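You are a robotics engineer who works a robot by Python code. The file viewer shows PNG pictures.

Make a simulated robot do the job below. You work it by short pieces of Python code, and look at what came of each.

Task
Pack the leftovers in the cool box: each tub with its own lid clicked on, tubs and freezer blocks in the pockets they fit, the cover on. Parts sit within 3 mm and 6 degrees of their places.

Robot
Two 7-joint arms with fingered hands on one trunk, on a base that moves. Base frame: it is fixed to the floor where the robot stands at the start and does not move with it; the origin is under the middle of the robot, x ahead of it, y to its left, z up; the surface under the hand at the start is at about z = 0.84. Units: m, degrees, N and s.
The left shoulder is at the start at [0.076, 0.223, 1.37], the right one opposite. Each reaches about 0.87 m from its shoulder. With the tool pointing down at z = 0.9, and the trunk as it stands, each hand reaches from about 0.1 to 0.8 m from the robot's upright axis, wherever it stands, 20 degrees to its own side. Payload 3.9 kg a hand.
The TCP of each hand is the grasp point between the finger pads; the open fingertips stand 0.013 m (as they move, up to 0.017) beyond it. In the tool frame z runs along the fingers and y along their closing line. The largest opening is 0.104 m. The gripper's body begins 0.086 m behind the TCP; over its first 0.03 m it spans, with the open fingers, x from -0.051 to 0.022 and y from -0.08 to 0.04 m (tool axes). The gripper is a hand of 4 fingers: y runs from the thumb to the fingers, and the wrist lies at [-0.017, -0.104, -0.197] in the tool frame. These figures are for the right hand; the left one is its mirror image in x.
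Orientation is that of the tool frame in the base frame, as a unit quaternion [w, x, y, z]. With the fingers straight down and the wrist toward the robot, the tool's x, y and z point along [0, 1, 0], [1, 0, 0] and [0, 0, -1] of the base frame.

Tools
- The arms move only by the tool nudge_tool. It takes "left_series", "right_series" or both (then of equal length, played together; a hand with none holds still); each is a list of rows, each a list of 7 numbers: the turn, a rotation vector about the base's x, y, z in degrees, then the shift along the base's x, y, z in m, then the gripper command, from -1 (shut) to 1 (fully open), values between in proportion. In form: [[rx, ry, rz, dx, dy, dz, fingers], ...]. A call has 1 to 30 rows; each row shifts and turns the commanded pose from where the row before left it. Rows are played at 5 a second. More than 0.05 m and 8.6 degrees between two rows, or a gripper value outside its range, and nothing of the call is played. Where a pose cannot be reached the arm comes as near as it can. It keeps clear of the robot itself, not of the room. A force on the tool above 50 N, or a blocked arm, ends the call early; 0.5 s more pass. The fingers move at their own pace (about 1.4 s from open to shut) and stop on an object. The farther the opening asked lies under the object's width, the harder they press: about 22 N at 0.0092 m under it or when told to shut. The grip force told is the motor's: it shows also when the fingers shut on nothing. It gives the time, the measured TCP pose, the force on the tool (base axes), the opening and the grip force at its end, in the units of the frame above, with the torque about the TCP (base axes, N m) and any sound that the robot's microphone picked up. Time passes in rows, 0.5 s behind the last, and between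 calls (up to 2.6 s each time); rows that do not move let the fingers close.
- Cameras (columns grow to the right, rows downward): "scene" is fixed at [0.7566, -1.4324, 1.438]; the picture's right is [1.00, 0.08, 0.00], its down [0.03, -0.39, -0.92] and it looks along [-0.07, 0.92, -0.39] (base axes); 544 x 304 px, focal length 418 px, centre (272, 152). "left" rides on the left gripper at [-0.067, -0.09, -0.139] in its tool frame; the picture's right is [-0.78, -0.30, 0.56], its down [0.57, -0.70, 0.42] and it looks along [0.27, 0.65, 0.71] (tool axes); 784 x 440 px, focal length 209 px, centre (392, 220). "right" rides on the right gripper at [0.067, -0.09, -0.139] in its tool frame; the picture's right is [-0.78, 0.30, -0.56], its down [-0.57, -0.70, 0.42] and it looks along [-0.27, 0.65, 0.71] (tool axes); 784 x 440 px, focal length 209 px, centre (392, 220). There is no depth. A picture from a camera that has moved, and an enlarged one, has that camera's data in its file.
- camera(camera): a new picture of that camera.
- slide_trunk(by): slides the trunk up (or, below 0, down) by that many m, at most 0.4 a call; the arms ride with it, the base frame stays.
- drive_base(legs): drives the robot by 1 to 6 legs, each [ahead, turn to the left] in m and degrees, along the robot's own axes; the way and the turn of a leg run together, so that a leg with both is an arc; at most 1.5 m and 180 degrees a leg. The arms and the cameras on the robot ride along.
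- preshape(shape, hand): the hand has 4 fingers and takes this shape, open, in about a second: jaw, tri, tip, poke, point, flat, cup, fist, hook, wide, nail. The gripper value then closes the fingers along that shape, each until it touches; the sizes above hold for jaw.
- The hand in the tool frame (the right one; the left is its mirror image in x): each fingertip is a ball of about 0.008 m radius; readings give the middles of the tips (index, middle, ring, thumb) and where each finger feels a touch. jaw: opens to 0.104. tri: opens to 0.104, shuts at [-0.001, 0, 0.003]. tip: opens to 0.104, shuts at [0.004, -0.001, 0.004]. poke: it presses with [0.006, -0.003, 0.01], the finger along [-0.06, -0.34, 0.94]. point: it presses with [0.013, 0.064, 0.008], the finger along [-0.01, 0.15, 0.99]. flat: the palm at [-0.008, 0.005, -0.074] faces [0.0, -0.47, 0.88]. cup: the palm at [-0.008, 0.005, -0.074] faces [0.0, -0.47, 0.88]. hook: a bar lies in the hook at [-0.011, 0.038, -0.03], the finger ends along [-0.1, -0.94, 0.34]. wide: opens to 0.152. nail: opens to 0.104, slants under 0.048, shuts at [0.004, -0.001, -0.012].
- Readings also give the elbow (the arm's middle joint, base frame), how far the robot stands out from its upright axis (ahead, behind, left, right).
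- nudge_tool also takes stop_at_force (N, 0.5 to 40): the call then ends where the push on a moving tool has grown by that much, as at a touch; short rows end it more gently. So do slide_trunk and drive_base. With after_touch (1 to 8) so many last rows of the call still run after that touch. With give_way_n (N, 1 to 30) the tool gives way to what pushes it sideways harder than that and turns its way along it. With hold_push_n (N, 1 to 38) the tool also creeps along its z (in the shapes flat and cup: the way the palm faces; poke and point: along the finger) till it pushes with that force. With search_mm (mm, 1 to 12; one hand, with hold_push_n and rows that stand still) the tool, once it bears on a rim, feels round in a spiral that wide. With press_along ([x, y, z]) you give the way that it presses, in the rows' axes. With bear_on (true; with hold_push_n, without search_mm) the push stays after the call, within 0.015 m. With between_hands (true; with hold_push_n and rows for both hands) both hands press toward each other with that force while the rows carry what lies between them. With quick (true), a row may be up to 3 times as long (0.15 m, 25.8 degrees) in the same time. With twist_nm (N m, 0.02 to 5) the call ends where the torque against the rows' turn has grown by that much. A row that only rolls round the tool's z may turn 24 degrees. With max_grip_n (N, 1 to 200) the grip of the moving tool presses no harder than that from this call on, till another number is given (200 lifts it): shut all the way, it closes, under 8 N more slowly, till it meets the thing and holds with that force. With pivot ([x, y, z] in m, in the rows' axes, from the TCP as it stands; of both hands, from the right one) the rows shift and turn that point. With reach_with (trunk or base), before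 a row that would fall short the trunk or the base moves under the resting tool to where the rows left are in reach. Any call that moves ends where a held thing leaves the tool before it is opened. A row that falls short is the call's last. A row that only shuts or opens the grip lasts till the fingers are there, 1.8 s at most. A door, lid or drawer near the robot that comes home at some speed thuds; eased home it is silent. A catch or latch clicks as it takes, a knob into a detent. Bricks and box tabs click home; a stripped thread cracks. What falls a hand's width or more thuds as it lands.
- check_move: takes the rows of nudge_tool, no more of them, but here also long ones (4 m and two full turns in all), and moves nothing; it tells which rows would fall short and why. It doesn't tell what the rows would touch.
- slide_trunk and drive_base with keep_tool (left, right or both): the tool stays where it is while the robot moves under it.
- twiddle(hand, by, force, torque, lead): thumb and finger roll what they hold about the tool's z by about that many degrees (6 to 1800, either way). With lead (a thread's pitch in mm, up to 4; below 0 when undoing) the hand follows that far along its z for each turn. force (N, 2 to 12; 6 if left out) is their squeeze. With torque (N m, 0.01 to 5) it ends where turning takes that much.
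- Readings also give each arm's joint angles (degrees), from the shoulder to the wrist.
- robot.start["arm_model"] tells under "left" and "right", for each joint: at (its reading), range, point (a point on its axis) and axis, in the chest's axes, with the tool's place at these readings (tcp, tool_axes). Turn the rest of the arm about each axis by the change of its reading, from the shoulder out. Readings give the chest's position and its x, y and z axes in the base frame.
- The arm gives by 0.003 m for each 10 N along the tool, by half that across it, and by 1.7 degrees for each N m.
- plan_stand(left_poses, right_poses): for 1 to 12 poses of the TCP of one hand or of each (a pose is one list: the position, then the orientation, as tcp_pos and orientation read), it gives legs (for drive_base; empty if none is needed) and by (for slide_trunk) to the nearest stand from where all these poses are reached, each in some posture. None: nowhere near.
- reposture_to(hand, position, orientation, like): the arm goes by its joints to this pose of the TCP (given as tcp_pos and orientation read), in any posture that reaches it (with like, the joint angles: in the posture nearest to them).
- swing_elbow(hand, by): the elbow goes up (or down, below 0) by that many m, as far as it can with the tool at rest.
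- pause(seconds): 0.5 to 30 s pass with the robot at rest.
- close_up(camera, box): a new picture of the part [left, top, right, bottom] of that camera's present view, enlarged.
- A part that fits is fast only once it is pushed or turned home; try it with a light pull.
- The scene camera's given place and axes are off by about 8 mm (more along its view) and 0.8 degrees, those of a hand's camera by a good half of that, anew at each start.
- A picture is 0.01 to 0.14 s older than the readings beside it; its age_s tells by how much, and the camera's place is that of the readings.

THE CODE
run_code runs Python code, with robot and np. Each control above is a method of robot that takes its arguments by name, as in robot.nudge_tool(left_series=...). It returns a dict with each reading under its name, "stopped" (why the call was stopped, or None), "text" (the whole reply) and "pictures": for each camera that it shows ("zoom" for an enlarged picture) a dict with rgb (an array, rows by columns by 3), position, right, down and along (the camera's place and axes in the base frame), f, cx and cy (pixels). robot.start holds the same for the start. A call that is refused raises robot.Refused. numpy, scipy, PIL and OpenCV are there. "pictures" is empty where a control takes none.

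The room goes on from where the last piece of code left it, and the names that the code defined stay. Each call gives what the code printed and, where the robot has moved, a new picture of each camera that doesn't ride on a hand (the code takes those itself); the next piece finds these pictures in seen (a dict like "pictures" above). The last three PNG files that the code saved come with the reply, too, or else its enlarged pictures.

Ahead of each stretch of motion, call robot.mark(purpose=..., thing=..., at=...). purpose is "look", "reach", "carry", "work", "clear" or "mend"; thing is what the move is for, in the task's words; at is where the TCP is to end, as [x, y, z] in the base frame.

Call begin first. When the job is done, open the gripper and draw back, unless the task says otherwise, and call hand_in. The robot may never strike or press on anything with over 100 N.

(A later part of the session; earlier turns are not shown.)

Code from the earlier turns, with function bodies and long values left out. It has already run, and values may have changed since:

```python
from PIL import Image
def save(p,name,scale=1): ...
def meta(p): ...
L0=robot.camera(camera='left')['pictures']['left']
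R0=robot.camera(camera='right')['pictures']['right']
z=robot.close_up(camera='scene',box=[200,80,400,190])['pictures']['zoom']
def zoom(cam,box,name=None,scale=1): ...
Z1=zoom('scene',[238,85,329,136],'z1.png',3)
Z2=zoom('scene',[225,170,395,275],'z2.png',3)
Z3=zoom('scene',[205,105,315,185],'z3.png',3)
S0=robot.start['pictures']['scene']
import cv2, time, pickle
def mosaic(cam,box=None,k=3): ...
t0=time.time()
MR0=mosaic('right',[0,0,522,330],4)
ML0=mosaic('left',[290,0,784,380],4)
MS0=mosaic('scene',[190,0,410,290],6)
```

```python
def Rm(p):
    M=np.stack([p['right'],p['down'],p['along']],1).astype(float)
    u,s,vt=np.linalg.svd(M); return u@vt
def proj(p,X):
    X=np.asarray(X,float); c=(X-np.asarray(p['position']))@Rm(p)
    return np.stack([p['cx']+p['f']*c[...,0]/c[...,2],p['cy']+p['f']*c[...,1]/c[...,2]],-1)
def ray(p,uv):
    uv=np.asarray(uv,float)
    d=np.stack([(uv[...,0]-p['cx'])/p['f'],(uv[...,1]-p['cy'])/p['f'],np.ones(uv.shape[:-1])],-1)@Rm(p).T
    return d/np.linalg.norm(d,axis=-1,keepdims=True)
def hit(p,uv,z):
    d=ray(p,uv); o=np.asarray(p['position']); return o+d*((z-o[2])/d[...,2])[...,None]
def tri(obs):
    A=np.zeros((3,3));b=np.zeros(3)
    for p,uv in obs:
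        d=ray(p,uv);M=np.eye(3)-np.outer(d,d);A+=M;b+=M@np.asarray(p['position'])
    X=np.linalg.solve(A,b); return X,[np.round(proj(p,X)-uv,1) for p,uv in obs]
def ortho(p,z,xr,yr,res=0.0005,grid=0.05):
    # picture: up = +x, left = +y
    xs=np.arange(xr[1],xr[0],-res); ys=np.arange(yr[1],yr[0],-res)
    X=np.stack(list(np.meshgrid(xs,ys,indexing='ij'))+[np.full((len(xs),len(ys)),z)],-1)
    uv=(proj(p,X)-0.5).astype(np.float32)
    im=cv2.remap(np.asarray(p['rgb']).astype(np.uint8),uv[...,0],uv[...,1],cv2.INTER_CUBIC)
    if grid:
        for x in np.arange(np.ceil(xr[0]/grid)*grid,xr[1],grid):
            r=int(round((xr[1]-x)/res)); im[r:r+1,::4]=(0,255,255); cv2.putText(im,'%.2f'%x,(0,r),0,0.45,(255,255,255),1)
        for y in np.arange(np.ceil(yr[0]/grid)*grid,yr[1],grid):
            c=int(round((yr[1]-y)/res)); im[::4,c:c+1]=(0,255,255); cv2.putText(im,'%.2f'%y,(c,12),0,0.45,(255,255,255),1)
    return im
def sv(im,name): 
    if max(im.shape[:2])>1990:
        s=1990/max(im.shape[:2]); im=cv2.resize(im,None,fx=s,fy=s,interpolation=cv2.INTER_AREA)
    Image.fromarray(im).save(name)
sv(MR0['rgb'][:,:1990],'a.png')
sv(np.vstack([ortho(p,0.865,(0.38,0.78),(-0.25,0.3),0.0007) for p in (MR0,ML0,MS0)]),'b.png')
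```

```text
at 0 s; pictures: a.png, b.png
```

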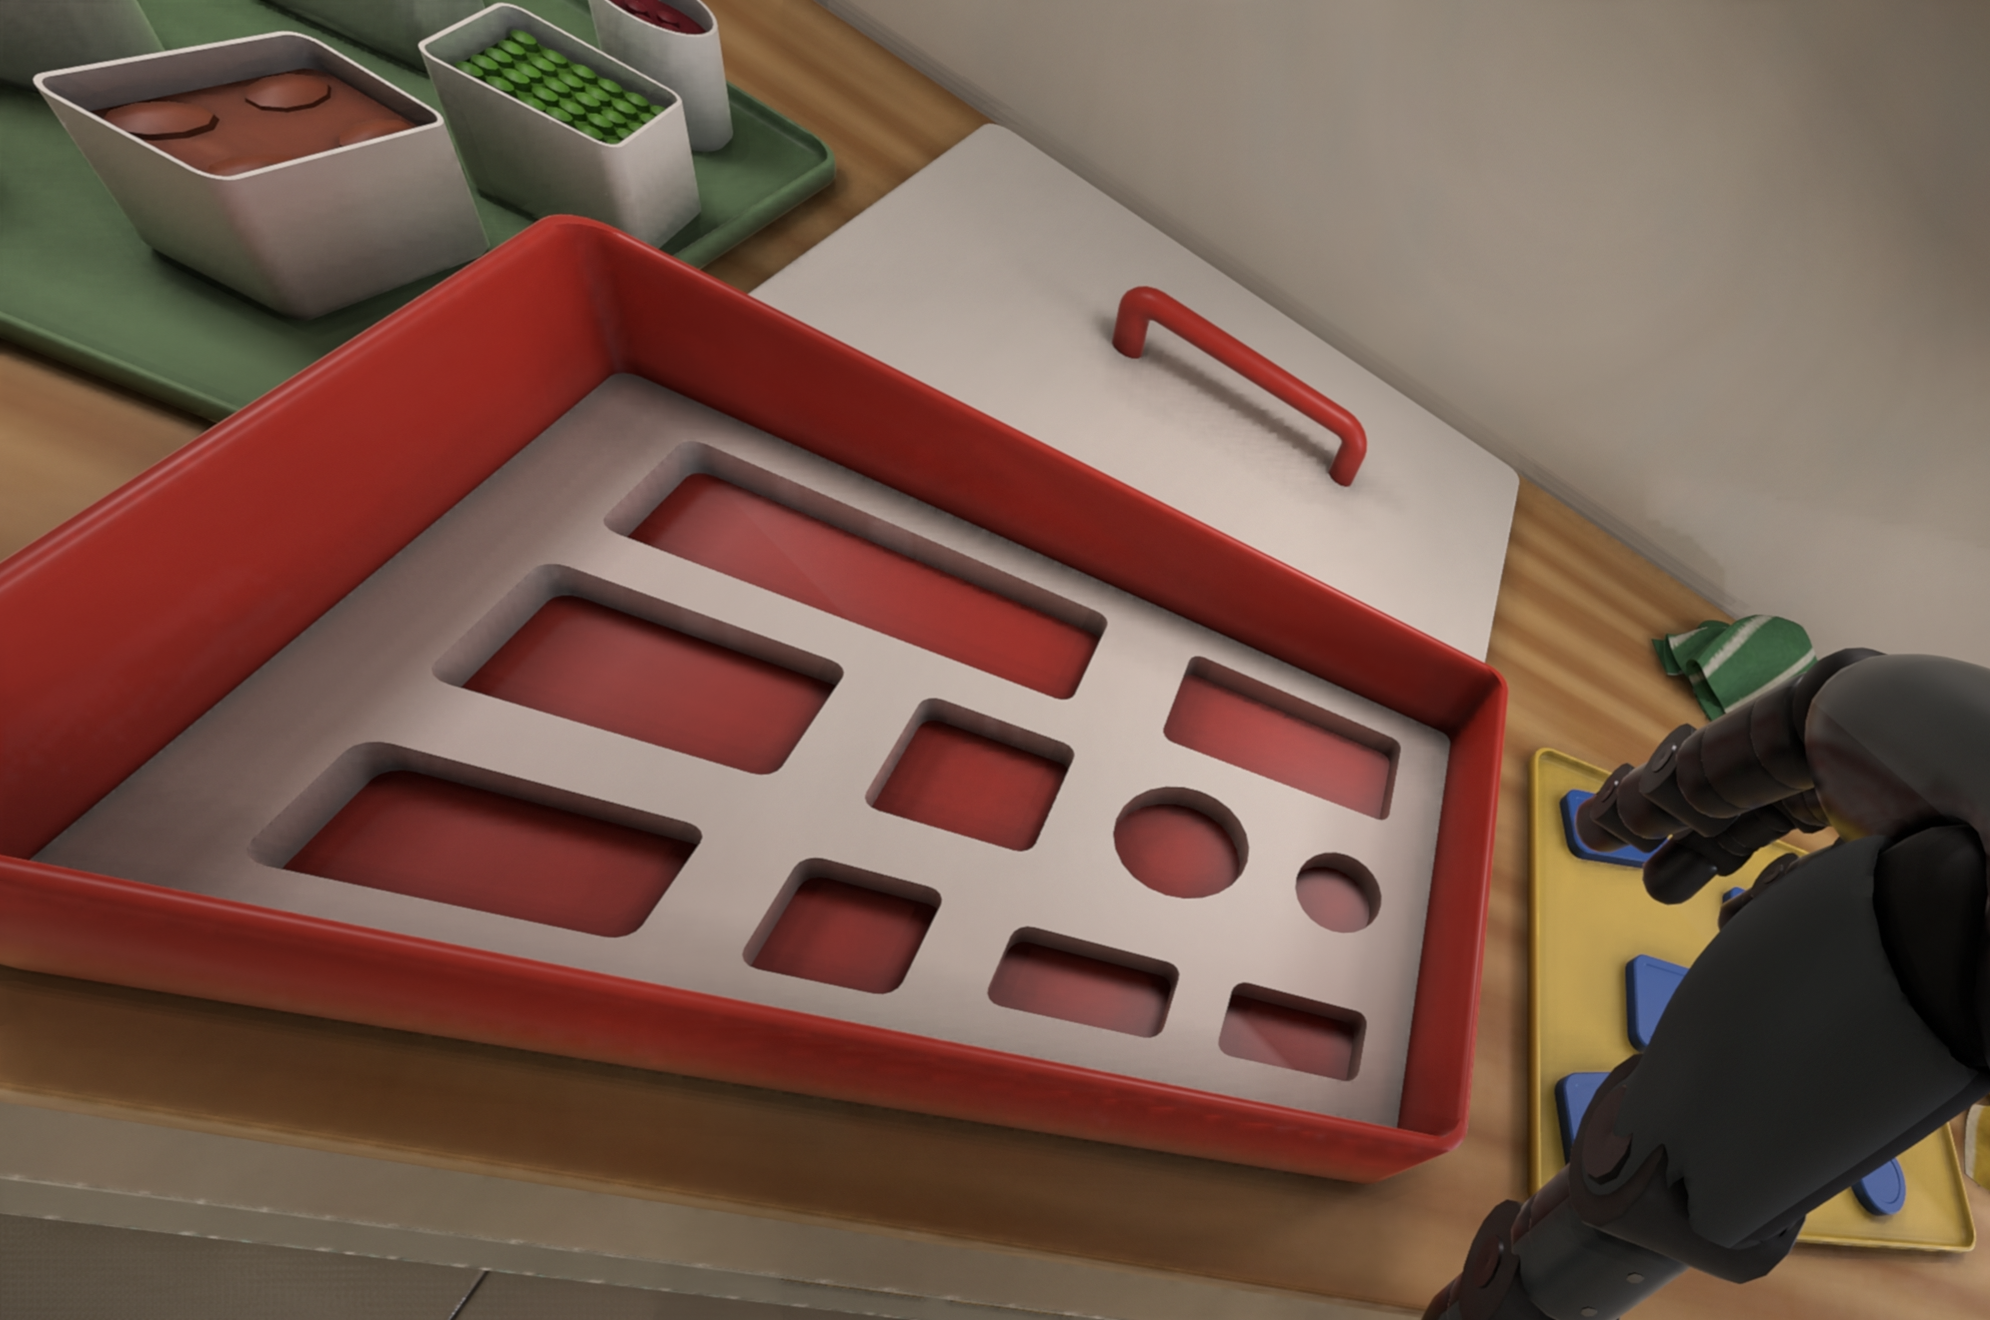

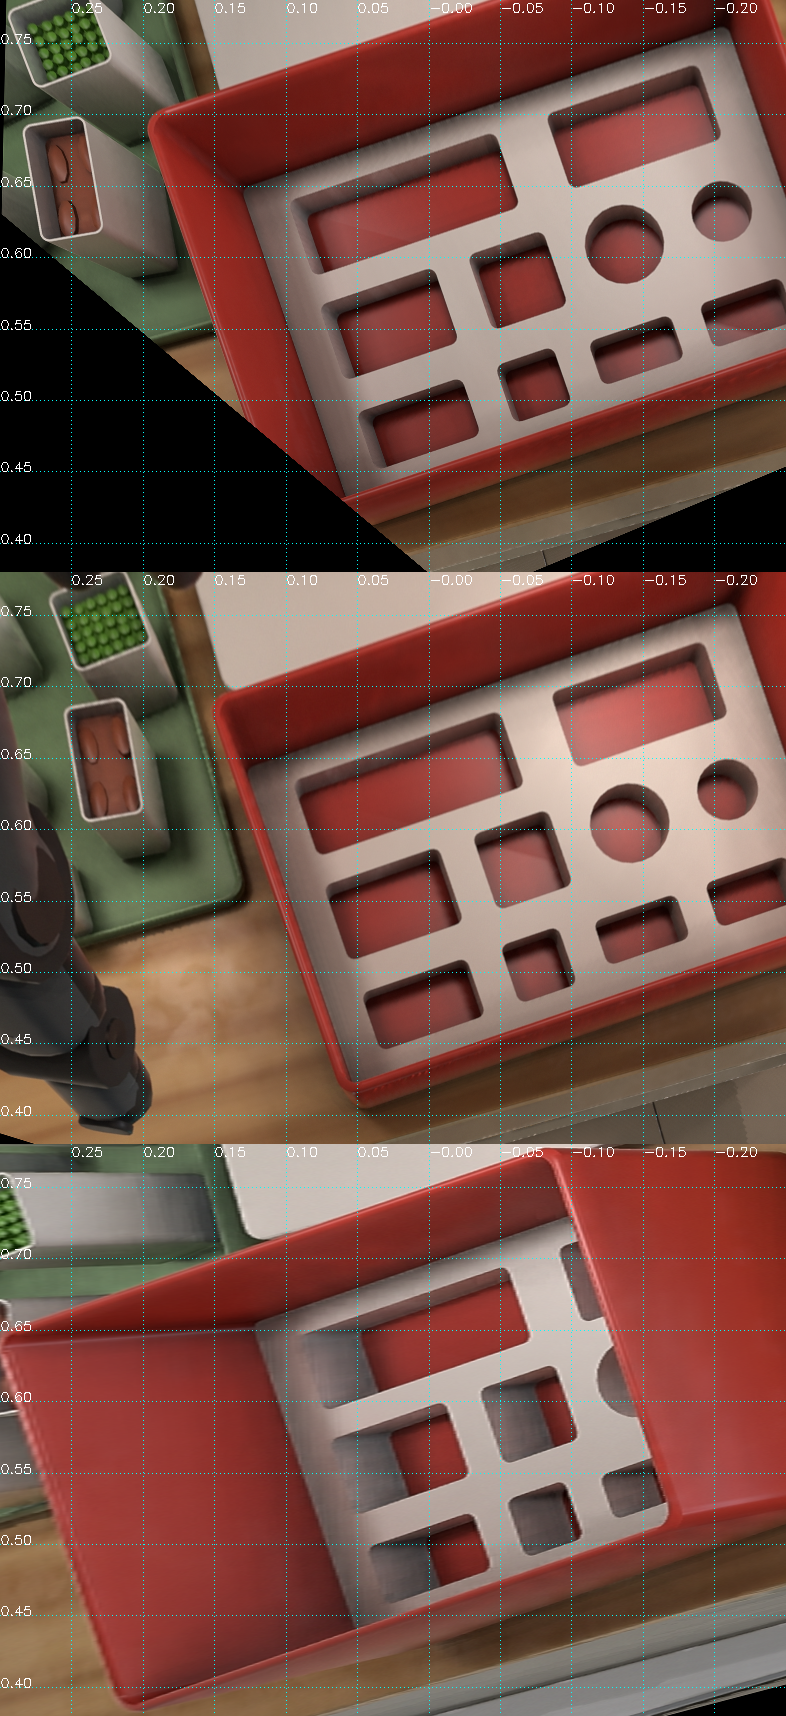

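```python
lib=r'''
from scipy.spatial import ConvexHull
from scipy.ndimage import map_coordinates, gaussian_filter1d
from scipy.sparse import lil_matrix
if 'P' not in globals(): P={}; PRI={}; V={}; OBS={}; F={}; EXTRA={}
def addp(n,v,s=None):
    P[n]=float(v)
    if s is not None: PRI[n]=(float(v),s)
def addview(n,p,own=True):
    v=dict(p); v['R0']=Rm(p); v['p0']=np.array(p['position'],float); v['name']=n; V[n]=v
    v['own']=own and v['cam']!='scene'
    if v['own']:
        for i in range(3): addp(f'{n}.t{i}',0,0.0003); addp(f'{n}.r{i}',0,np.radians(0.06))
def camdeps(v):
    c=v['cam']; d=[f'{c}.{a}{i}' for a in 'tr' for i in range(3)]
    if v.get('own'): d+=[f"{v['name']}.{a}{i}" for a in 'tr' for i in range(3)]
    return d
def cam(v,Q=None):
    Q=Q or P
    if isinstance(v,str): v=V[v]
    if 'R0' not in v: v=dict(v,R0=Rm(v),p0=np.array(v['position'],float))
    c=v['cam']; t=np.array([Q[f'{c}.t{i}'] for i in range(3)]); r=np.array([Q[f'{c}.r{i}'] for i in range(3)])
    if v.get('own'):
        n=v['name']; t=t+[Q[f'{n}.t{i}'] for i in range(3)]; r=r+[Q[f'{n}.r{i}'] for i in range(3)]
    R=v['R0']@cv2.Rodrigues(r)[0]
    return dict(position=v['p0']+v['R0']@t,right=R[:,0],down=R[:,1],along=R[:,2],R=R,f=v['f'],cx=v['cx'],cy=v['cy'],rgb=v['rgb'])
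def pj(c,X):
    q=(np.asarray(X)-c['position'])@c['R']; zz=np.maximum(q[...,2],1e-3)
    return np.stack([c['cx']+c['f']*q[...,0]/zz,c['cy']+c['f']*q[...,1]/zz],-1)
def rrect(L,W,r,n=6):
    if W is None:
        a=np.linspace(0,2*np.pi,48,endpoint=False); return np.stack([np.cos(a),np.sin(a)],1)*L/2*1.0014
    pts=[]
    for k,(sx,sy) in enumerate([(1,1),(-1,1),(-1,-1),(1,-1)]):
        a=np.linspace(k*np.pi/2,(k+1)*np.pi/2,n)
        pts.append(np.stack([sx*(L/2-r)+r*np.cos(a),sy*(W/2-r)+r*np.sin(a)],1))
    return np.vstack(pts)
def R2(a): return np.array([[np.cos(a),-np.sin(a)],[np.sin(a),np.cos(a)]])
def place(xy,x,y,a,z):
    q=xy@R2(a).T+[x,y]; return np.c_[q,np.full(len(q),z)]
class Rec(dict):
    def __init__(s,d): s.d=d; s.k=set()
    def __getitem__(s,k): s.k.add(k); return s.d[k]
    def __bool__(s): return True
def outline(fn,c,Q):
    X,hull=F[fn](Q)
    uv=pj(c,X)
    if hull: uv=uv[ConvexHull(uv).vertices]
    else:
        if np.sum(uv[:,0]*np.roll(uv[:,1],-1)-uv[:,1]*np.roll(uv[:,0],-1))<0: uv=uv[::-1]
    return uv
def sdist(poly,pts):
    a=poly; e=np.roll(poly,-1,0)-a; l2=np.maximum((e**2).sum(1),1e-12)
    d=pts[:,None]-a[None]; t=np.clip((d*e).sum(2)/l2,0,1); r=d-t[...,None]*e; D=(r**2).sum(2); i=D.argmin(1); k=np.arange(len(pts))
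    s=np.sign(d[k,i,0]*e[i,1]-d[k,i,1]*e[i,0]); return s*np.sqrt(D[k,i])
def samples(poly,step):
    e=np.roll(poly,-1,0)-poly; l=np.linalg.norm(e,axis=1); cs=np.r_[0,np.cumsum(l)]
    s=np.arange(step/2,cs[-1],step); i=np.searchsorted(cs,s,side='right')-1
    t=e[i]/l[i,None]; return poly[i]+t*(s-cs[i])[:,None],t,np.stack([t[:,1],-t[:,0]],1)
def profiles(img,pts,t,n,R,tw=2):
    s=np.arange(-R,R+.01,0.5); acc=0
    for o in range(-tw,tw+1):
        q=(pts[:,None]+n[:,None]*s[None,:,None]+t[:,None]*o-0.5).astype(np.float32)
        acc=acc+cv2.remap(img,q[...,0],q[...,1],cv2.INTER_LINEAR).astype(float)
    return s,acc/(2*tw+1)
def isblue(c): return (c[...,2]>c[...,0]*1.15+3)&(c[...,2]>c[...,1]*1.05)
def isred(c): return (c[...,0]>c[...,1]*1.45)&(c[...,0]>c[...,2]*1.45)
def isyel(c): return (c[...,0]>c[...,2]*1.6)&(c[...,1]>c[...,2]*1.3)&(c[...,1]>0.68*c[...,0])
def isgrey(c): return (c.max(-1)<c.min(-1)*1.38)&(c.min(-1)>70)
def iscyan(c): return (c[...,2]>c[...,0]*1.4+5)&(c[...,1]>c[...,0]*1.4+5)
def isgreen(c): return (c[...,1]>c[...,0]*1.03)&(c[...,1]>c[...,2]*1.15)
def detect(vn,fn,mode,R=8,step=6,keep=None,minG=3,store=True,sig=0.7,test=None):
    c=cam(vn); poly=outline(fn,c,P); pts,t,n=samples(poly,step); H,W=c['rgb'].shape[:2]
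    ok=(pts[:,0]>R+8)&(pts[:,0]<W-R-8)&(pts[:,1]>R+8)&(pts[:,1]<H-R-8)
    if keep is not None: ok&=keep(pts,n)
    pts,t,n=pts[ok],t[ok],n[ok]
    if len(pts)==0:
        if store: OBS.pop((vn,fn),None)
        return np.zeros((0,2))
    s,pr=profiles(c['rgb'],pts,t,n,R+6)
    g=gaussian_filter1d(pr,2.0,axis=1,order=1)*2
    sh=9
    inn=np.roll(pr,sh,1); out=np.roll(pr,-sh,1)
    if mode=='pocket': sc=(g[...,1]+g[...,2])/2*(isgrey(out))
    elif mode=='lid': sc=(g[...,0]-g[...,2]*0.5)*(isblue(inn)&isyel(out))
    elif mode=='blue': sc=(g[...,0]-g[...,2])*(isblue(inn)&~isblue(out))
    elif mode=='cyan': sc=(g[...,0]-g[...,2])*(iscyan(inn)&~iscyan(out))
    elif mode=='red': sc=(g[...,1]-0.4*g[...,0])*(isred(inn)&~isred(out))
    elif mode=='greyin': sc=-(g[...,1]+g[...,2])/2*(isgrey(inn))
    elif mode=='ridge':
        sc=-gaussian_filter1d(pr.min(-1),3.0,axis=1,order=2)*16*(isgrey(pr)&(pr.min(-1)>110))
    else: sc=np.linalg.norm(g,axis=2)
    if test is not None: sc=sc*test(inn,out)
    sc=np.where(np.abs(s)[None]<=R,sc,0)
    i=sc.argmax(1); k=np.arange(len(i)); i=np.clip(i,1,len(s)-2); m=sc[k,i]
    a,b=sc[k,i-1],sc[k,i+1]; den=a-2*m+b; off=np.where(den<-1e-9,0.5*(a-b)/np.minimum(den,-1e-9),0)
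    good=(m>minG)&(a>0)&(b>0)
    q=(pts+n*(s[i]+off*0.5)[:,None])[good]
    if store:
        if len(q)>=4: OBS[(vn,fn)]=(q,sig)
        else: OBS.pop((vn,fn),None)
    return q
def solve(free=None,keys=None,it=8,verbose=True,cs=1.5,cov=False):
    blocks=[]
    for (vn,fn),(q,sig) in OBS.items():
        if keys is not None and not keys(vn,fn): continue
        w=1/(sig*np.sqrt(max(1,len(q)/25)))
        def fun(Q,vn=vn,fn=fn,q=q): return sdist(outline(fn,cam(vn,Q),Q),q)
        r=Rec(P); fun(r); blocks.append((fun,sorted(r.k),w,sig,(vn,fn)))
    for n,fun in EXTRA.items():
        r=Rec(P); fun(r); blocks.append((fun,sorted(r.k),1,None,n))
    names=sorted({k for b in blocks for k in b[1] if (free is None or free(k)) and not (k in PRI and PRI[k][1]==0)})
    ix={k:i for i,k in enumerate(names)}; blocks=[b for b in blocks if any(k in ix for k in b[1])]
    for _ in range(it):
        Hs=np.eye(len(names))*1.0; g=np.zeros(len(names))
        for fun,deps,w,sig,nm in blocks:
            r=fun(P); d=[k for k in deps if k in ix]; J=np.zeros((len(r),len(d)))
            for j,k in enumerate(d):
                P[k]+=1e-6; J[:,j]=(fun(P)-r)/1e-6; P[k]-=1e-6
            ww=w*w*(1/(1+(r/(cs*sig))**2) if sig else np.ones(len(r)))
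            ii=[ix[k] for k in d]; Hs[np.ix_(ii,ii)]+=J.T@(J*ww[:,None]); g[ii]+=J.T@(r*ww)
        for k in names:
            if k in PRI: m,s=PRI[k]; Hs[ix[k],ix[k]]+=1/s**2; g[ix[k]]+=(P[k]-m)/s**2
        dx=-np.linalg.solve(Hs+np.eye(len(names))*400,g)
        for k in names: P[k]+=dx[ix[k]]
        if np.abs(dx).max()<2e-5: break
    if verbose:
        byv={}
        for fun,deps,w,sig,nm in blocks:
            if sig: byv.setdefault(nm[0],[]).append(fun(P))
        print({k:(len(np.concatenate(v)),round(float(np.median(np.abs(np.concatenate(v)))),2)) for k,v in byv.items()})
    global SD
    C=np.linalg.inv(Hs); SD={k:np.sqrt(C[ix[k],ix[k]]) for k in names}
def draw(vn,fns=None,box=None,scale=1,pts=True):
    c=cam(vn); im=c['rgb']
    if box is None: box=[0,0,im.shape[1],im.shape[0]]
    box=[max(0,int(box[0])),max(0,int(box[1])),int(box[2]),int(box[3])]
    im=np.ascontiguousarray(cv2.resize(im[box[1]:box[3],box[0]:box[2]],None,fx=scale,fy=scale,interpolation=cv2.INTER_CUBIC))
    T=lambda u:(((u-box[:2])*scale-0.5)*16).astype(np.int32)
    if fns is None: fns=[f for v,f in OBS if v==vn]
    for fn in fns:
        cv2.polylines(im,[T(np.clip(outline(fn,c,P),-2e4,2e4))],True,(0,255,0),1,cv2.LINE_AA,4)
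        if pts and isinstance(vn,str) and (vn,fn) in OBS:
            for u in T(OBS[(vn,fn)][0]): cv2.circle(im,tuple(int(x) for x in u),20,(255,0,255),-1,cv2.LINE_AA,4)
    return im
def fitrect(X):
    X=np.array(X)[:,:2]; c=X.mean(0); e1=(X[1]-X[0]+X[2]-X[3])/2; e2=(X[3]-X[0]+X[2]-X[1])/2
    L,W=np.linalg.norm(e1),np.linalg.norm(e2)
    if W>L: e1,L,W=e2,W,L
    a=np.arctan2(e1[1],e1[0]); a=(a+np.pi/4)%np.pi-np.pi/4
    return c[0],c[1],a,L,W
def showcams():
    for c in('scene','left','right'):
        print(c,np.array([P[f'{c}.t{i}'] for i in range(3)])*1000,np.degrees([P[f'{c}.r{i}'] for i in range(3)]),'sd',np.array([SD.get(f'{c}.t{i}',0) for i in range(3)]).round(4)*1000,np.degrees([SD.get(f'{c}.r{i}',0) for i in range(3)]).round(2))
'''
open('lib.py','w').write(lib); exec(lib)
for c,st,sr in(('scene',0.006,0.5),('left',0.003,0.3),('right',0.003,0.3)):
    for i in range(3): addp(f'{c}.t{i}',0,st*(1.6 if i==2 else 1)); addp(f'{c}.r{i}',0,np.radians(sr))
addview('S0',MS0);addview('L0',ML0);addview('R0',MR0)
pk={'A':[(692,438),(1110,615),(1072,702),(600,522)],'B':[(1193,655),(1402,742),(1388,820),(1162,737)],'C':[(550,560),(848,667),(772,778),(428,672)],'D':[(927,695),(1078,748),(1030,854),(862,802)],'G':[(368,738),(706,826),(630,941),(240,856)],'H':[(808,855),(945,890),(893,997),(738,962)],'I':[(1021,925),(1182,964),(1158,1040),(984,1000)],'J':[(1236,982),(1368,1013),(1355,1083),(1216,1047)]}
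addp('ins.z',0.865,0.01);addp('box.a',np.radians(108));addp('pk.r',0.006,0.003)
for k,c in pk.items():
    x,y,a,L,W=fitrect(hit(MR0,c,0.865)); print(k,np.array([x,y,np.degrees(a),L,W]))
    for n,v in zip('xyLW',(x,y,L,W)): addp(f'p{k}.{n}',v)
    F['p'+k]=lambda Q,k=k:(place(rrect(Q[f'p{k}.L'],Q[f'p{k}.W'],Q['pk.r']),Q[f'p{k}.x'],Q[f'p{k}.y'],Q['box.a'],Q['ins.z']),False)
for k,c,D in(('E',(1181,841),0.055),('F',(1338,892),0.042)):
    X=hit(MR0,c,0.865); addp(f'p{k}.x',X[0]);addp(f'p{k}.y',X[1]);addp(f'p{k}.L',D)
    F['p'+k]=lambda Q,k=k:(place(rrect(Q[f'p{k}.L'],None,0),Q[f'p{k}.x'],Q[f'p{k}.y'],0,Q['ins.z']),False)
PK=['p'+k for k in 'ABCDEFGHIJ']
for R_ in (9,4):
    for f in PK: detect('R0',f,'pocket',R=R_)
    solve(free=lambda k:k[0]=='p' or k=='box.a')
sv(draw('R0',box=[200,400,1450,1120],scale=1.5),'a.png')
```

```text
A [  0.6386   0.0176 108.6814   0.1519   0.0546]
B [  0.6921  -0.1437 109.3303   0.1117   0.0534]
C [  0.5542   0.028  108.0024   0.0836   0.0543]
D [  0.5845  -0.0621 108.3278   0.055    0.0544]
G [  0.484    0.0074 108.6788   0.0761   0.0421]
H [ 0.5112 -0.0732 18.3519  0.0422  0.041 ]
I [  0.5356  -0.1452 108.8972   0.0591   0.0322]
J [  0.5618  -0.2223 108.2998   0.0597   0.0311]
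{'R0': (1046, 0.05)}
{'R0': (1061, 0.05)}
at 0 s; pictures: a.png
```

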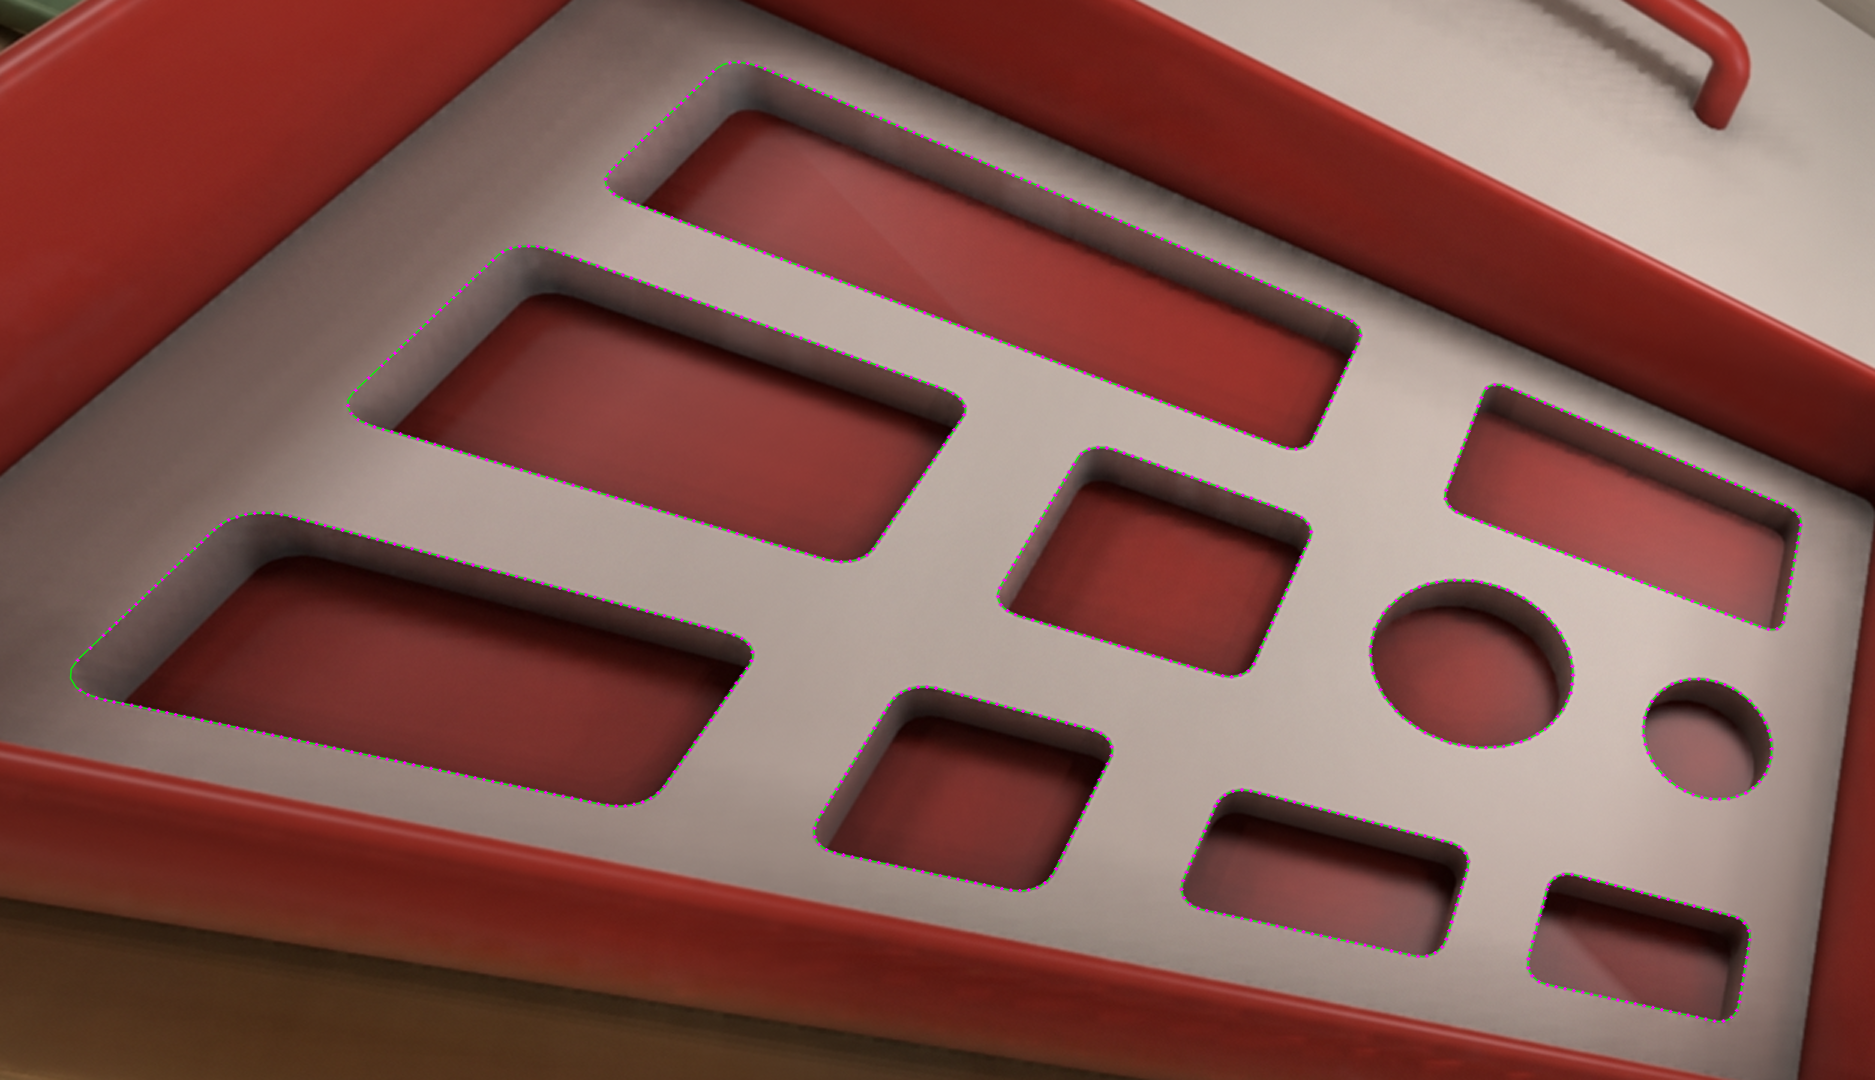

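```python
for R_ in (18,8,4):
    for f in PK: detect('L0',f,'pocket',R=R_)
    solve(free=lambda k:k.startswith('left'),cs=R_/2)
kp=lambda p,n:(p[:,1]<958-(p[:,0]-240)*0.102-8)
# scene: start from picked corners
pts=[('A',(421,806),(1,-1)),('A',(506,799),(1,1)),('A',(568,886),(-1,1)),('C',(304,816),(1,-1)),('G',(288,863),(-1,1)),('D',(447,905),(-1,1))]
def corner(k,s,Q): return place(np.array([[s[0]*Q[f'p{k}.L']/2,-s[1]*Q[f'p{k}.W']/2]]),Q[f'p{k}.x'],Q[f'p{k}.y'],Q['box.a'],Q['ins.z'])[0]
EXTRA['tmp']=lambda Q:np.concatenate([pj(cam('S0',Q),corner(k,s,Q))-uv for k,uv,s in pts])/2
solve(free=lambda k:k.startswith('scene')); print(EXTRA.pop('tmp')(P))
for R_ in (6,4):
    for f in PK: detect('S0',f,'pocket',R=R_,keep=kp,step=4)
    solve(free=lambda k:k.startswith('scene'),cs=R_/2)
solve(); showcams(); print(P['ins.z'])
# lids
addp('ytray.z',0.843,0.005);addp('lid.h',0.010,0.003);addp('lid.r',0.008,0.003)
ld={'D':[(290,1157),(405,1136),(452,1184),(338,1218)],'A':[(482,1179),(602,1162),(716,1331),(583,1360)],'G':[(685,1101),(762,1089),(850,1155),(772,1178)],'C':[(703,1246),(826,1232),(895,1332),(760,1354)],'B':[(618,1440),(872,1381),(946,1459),(678,1530)],'H':[(965,1384),(1060,1366),(1118,1421),(1020,1447)]}
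def prism(xy,x,y,a,z0,z1): return np.vstack([place(xy,x,y,a,z0),place(xy,x,y,a,z1)]),True
def lidxy(k,Q): return rrect(Q[f'l{k}.L'],None,0) if k in 'EF' else rrect(Q[f'l{k}.L'],Q[f'l{k}.W'],Q['lid.r'])
for k,c in ld.items():
    x,y,a,L,W=fitrect(hit(cam('S0'),c,0.853)); print(k,np.array([x,y,np.degrees(a),L,W]))
    for n,v in zip('xyaLW',(x,y,a,L,W)): addp(f'l{k}.{n}',v)
for k,c,D in(('E',(404,1272),0.058),('F',(502,1438),0.046)):
    X=hit(cam('S0'),c,0.853); addp(f'l{k}.x',X[0]);addp(f'l{k}.y',X[1]);addp(f'l{k}.L',D);addp(f'l{k}.a',0,0)
for k in 'ABCDEFGH': F['l'+k]=lambda Q,k=k:prism(lidxy(k,Q),Q[f'l{k}.x'],Q[f'l{k}.y'],Q[f'l{k}.a'],Q['ytray.z'],Q['ytray.z']+Q['lid.h'])
LD=['l'+k for k in 'ABCDEFGH']
for R_ in (8,4):
    for f in LD: detect('S0',f,'lid',R=R_)
    solve(free=lambda k:k[0]=='l' and not k.startswith('left'),cs=R_/2)
sv(draw('S0',box=[180,760,1180,1570],scale=1.9),'a.png')
sv(draw('L0',PK+LD,box=[500,0,1900,1200],scale=1.3),'b.png')
sv(draw('R0',PK+LD,box=[1450,700,2000,1300],scale=2),'c.png')
```

```text
{'L0': (708, 0.11)}
{'L0': (732, 0.12)}
{'L0': (732, 0.12)}
{}
[ 0.0926  0.3173 -0.715   0.1088 -0.1104  0.0627  0.1956 -0.3043  0.2926  0.1097  0.2007 -0.31  ]
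{'S0': (359, 0.08)}
{'S0': (351, 0.08)}
{'R0': (1061, 0.06), 'L0': (732, 0.07), 'S0': (351, 0.07)}
scene [-4.6203 -2.2081 -1.9235] [-0.0987 -0.0707 -0.1354] sd [4.3 3.4 8.2] [0.06 0.15 0.07]
left [-1.9859 -1.6196  4.2066] [-0.185  -0.0516 -0.0144] sd [2.3 2.3 2.9] [0.14 0.14 0.14]
right [-0.1919  2.0783 -0.4769] [ 0.0831  0.1106 -0.2565] sd [2.2 2.1 2.8] [0.13 0.13 0.14]
0.8611809072725282
D [ 0.612  -0.3897 31.0505  0.0599  0.0586]
A [  0.7207  -0.4541 110.3738   0.1573   0.061 ]
G [  0.8012  -0.3302 120.3187   0.0825   0.0441]
C [  0.8109  -0.4778 106.5765   0.0876   0.0602]
B [ 0.8012 -0.5992 26.5246  0.1164  0.0597]
H [ 0.9079 -0.558  24.7121  0.0453  0.0443]
{'S0': (625, 0.07)}
{'S0': (625, 0.07)}
at 0 s; pictures: a.png, b.png, c.png
```

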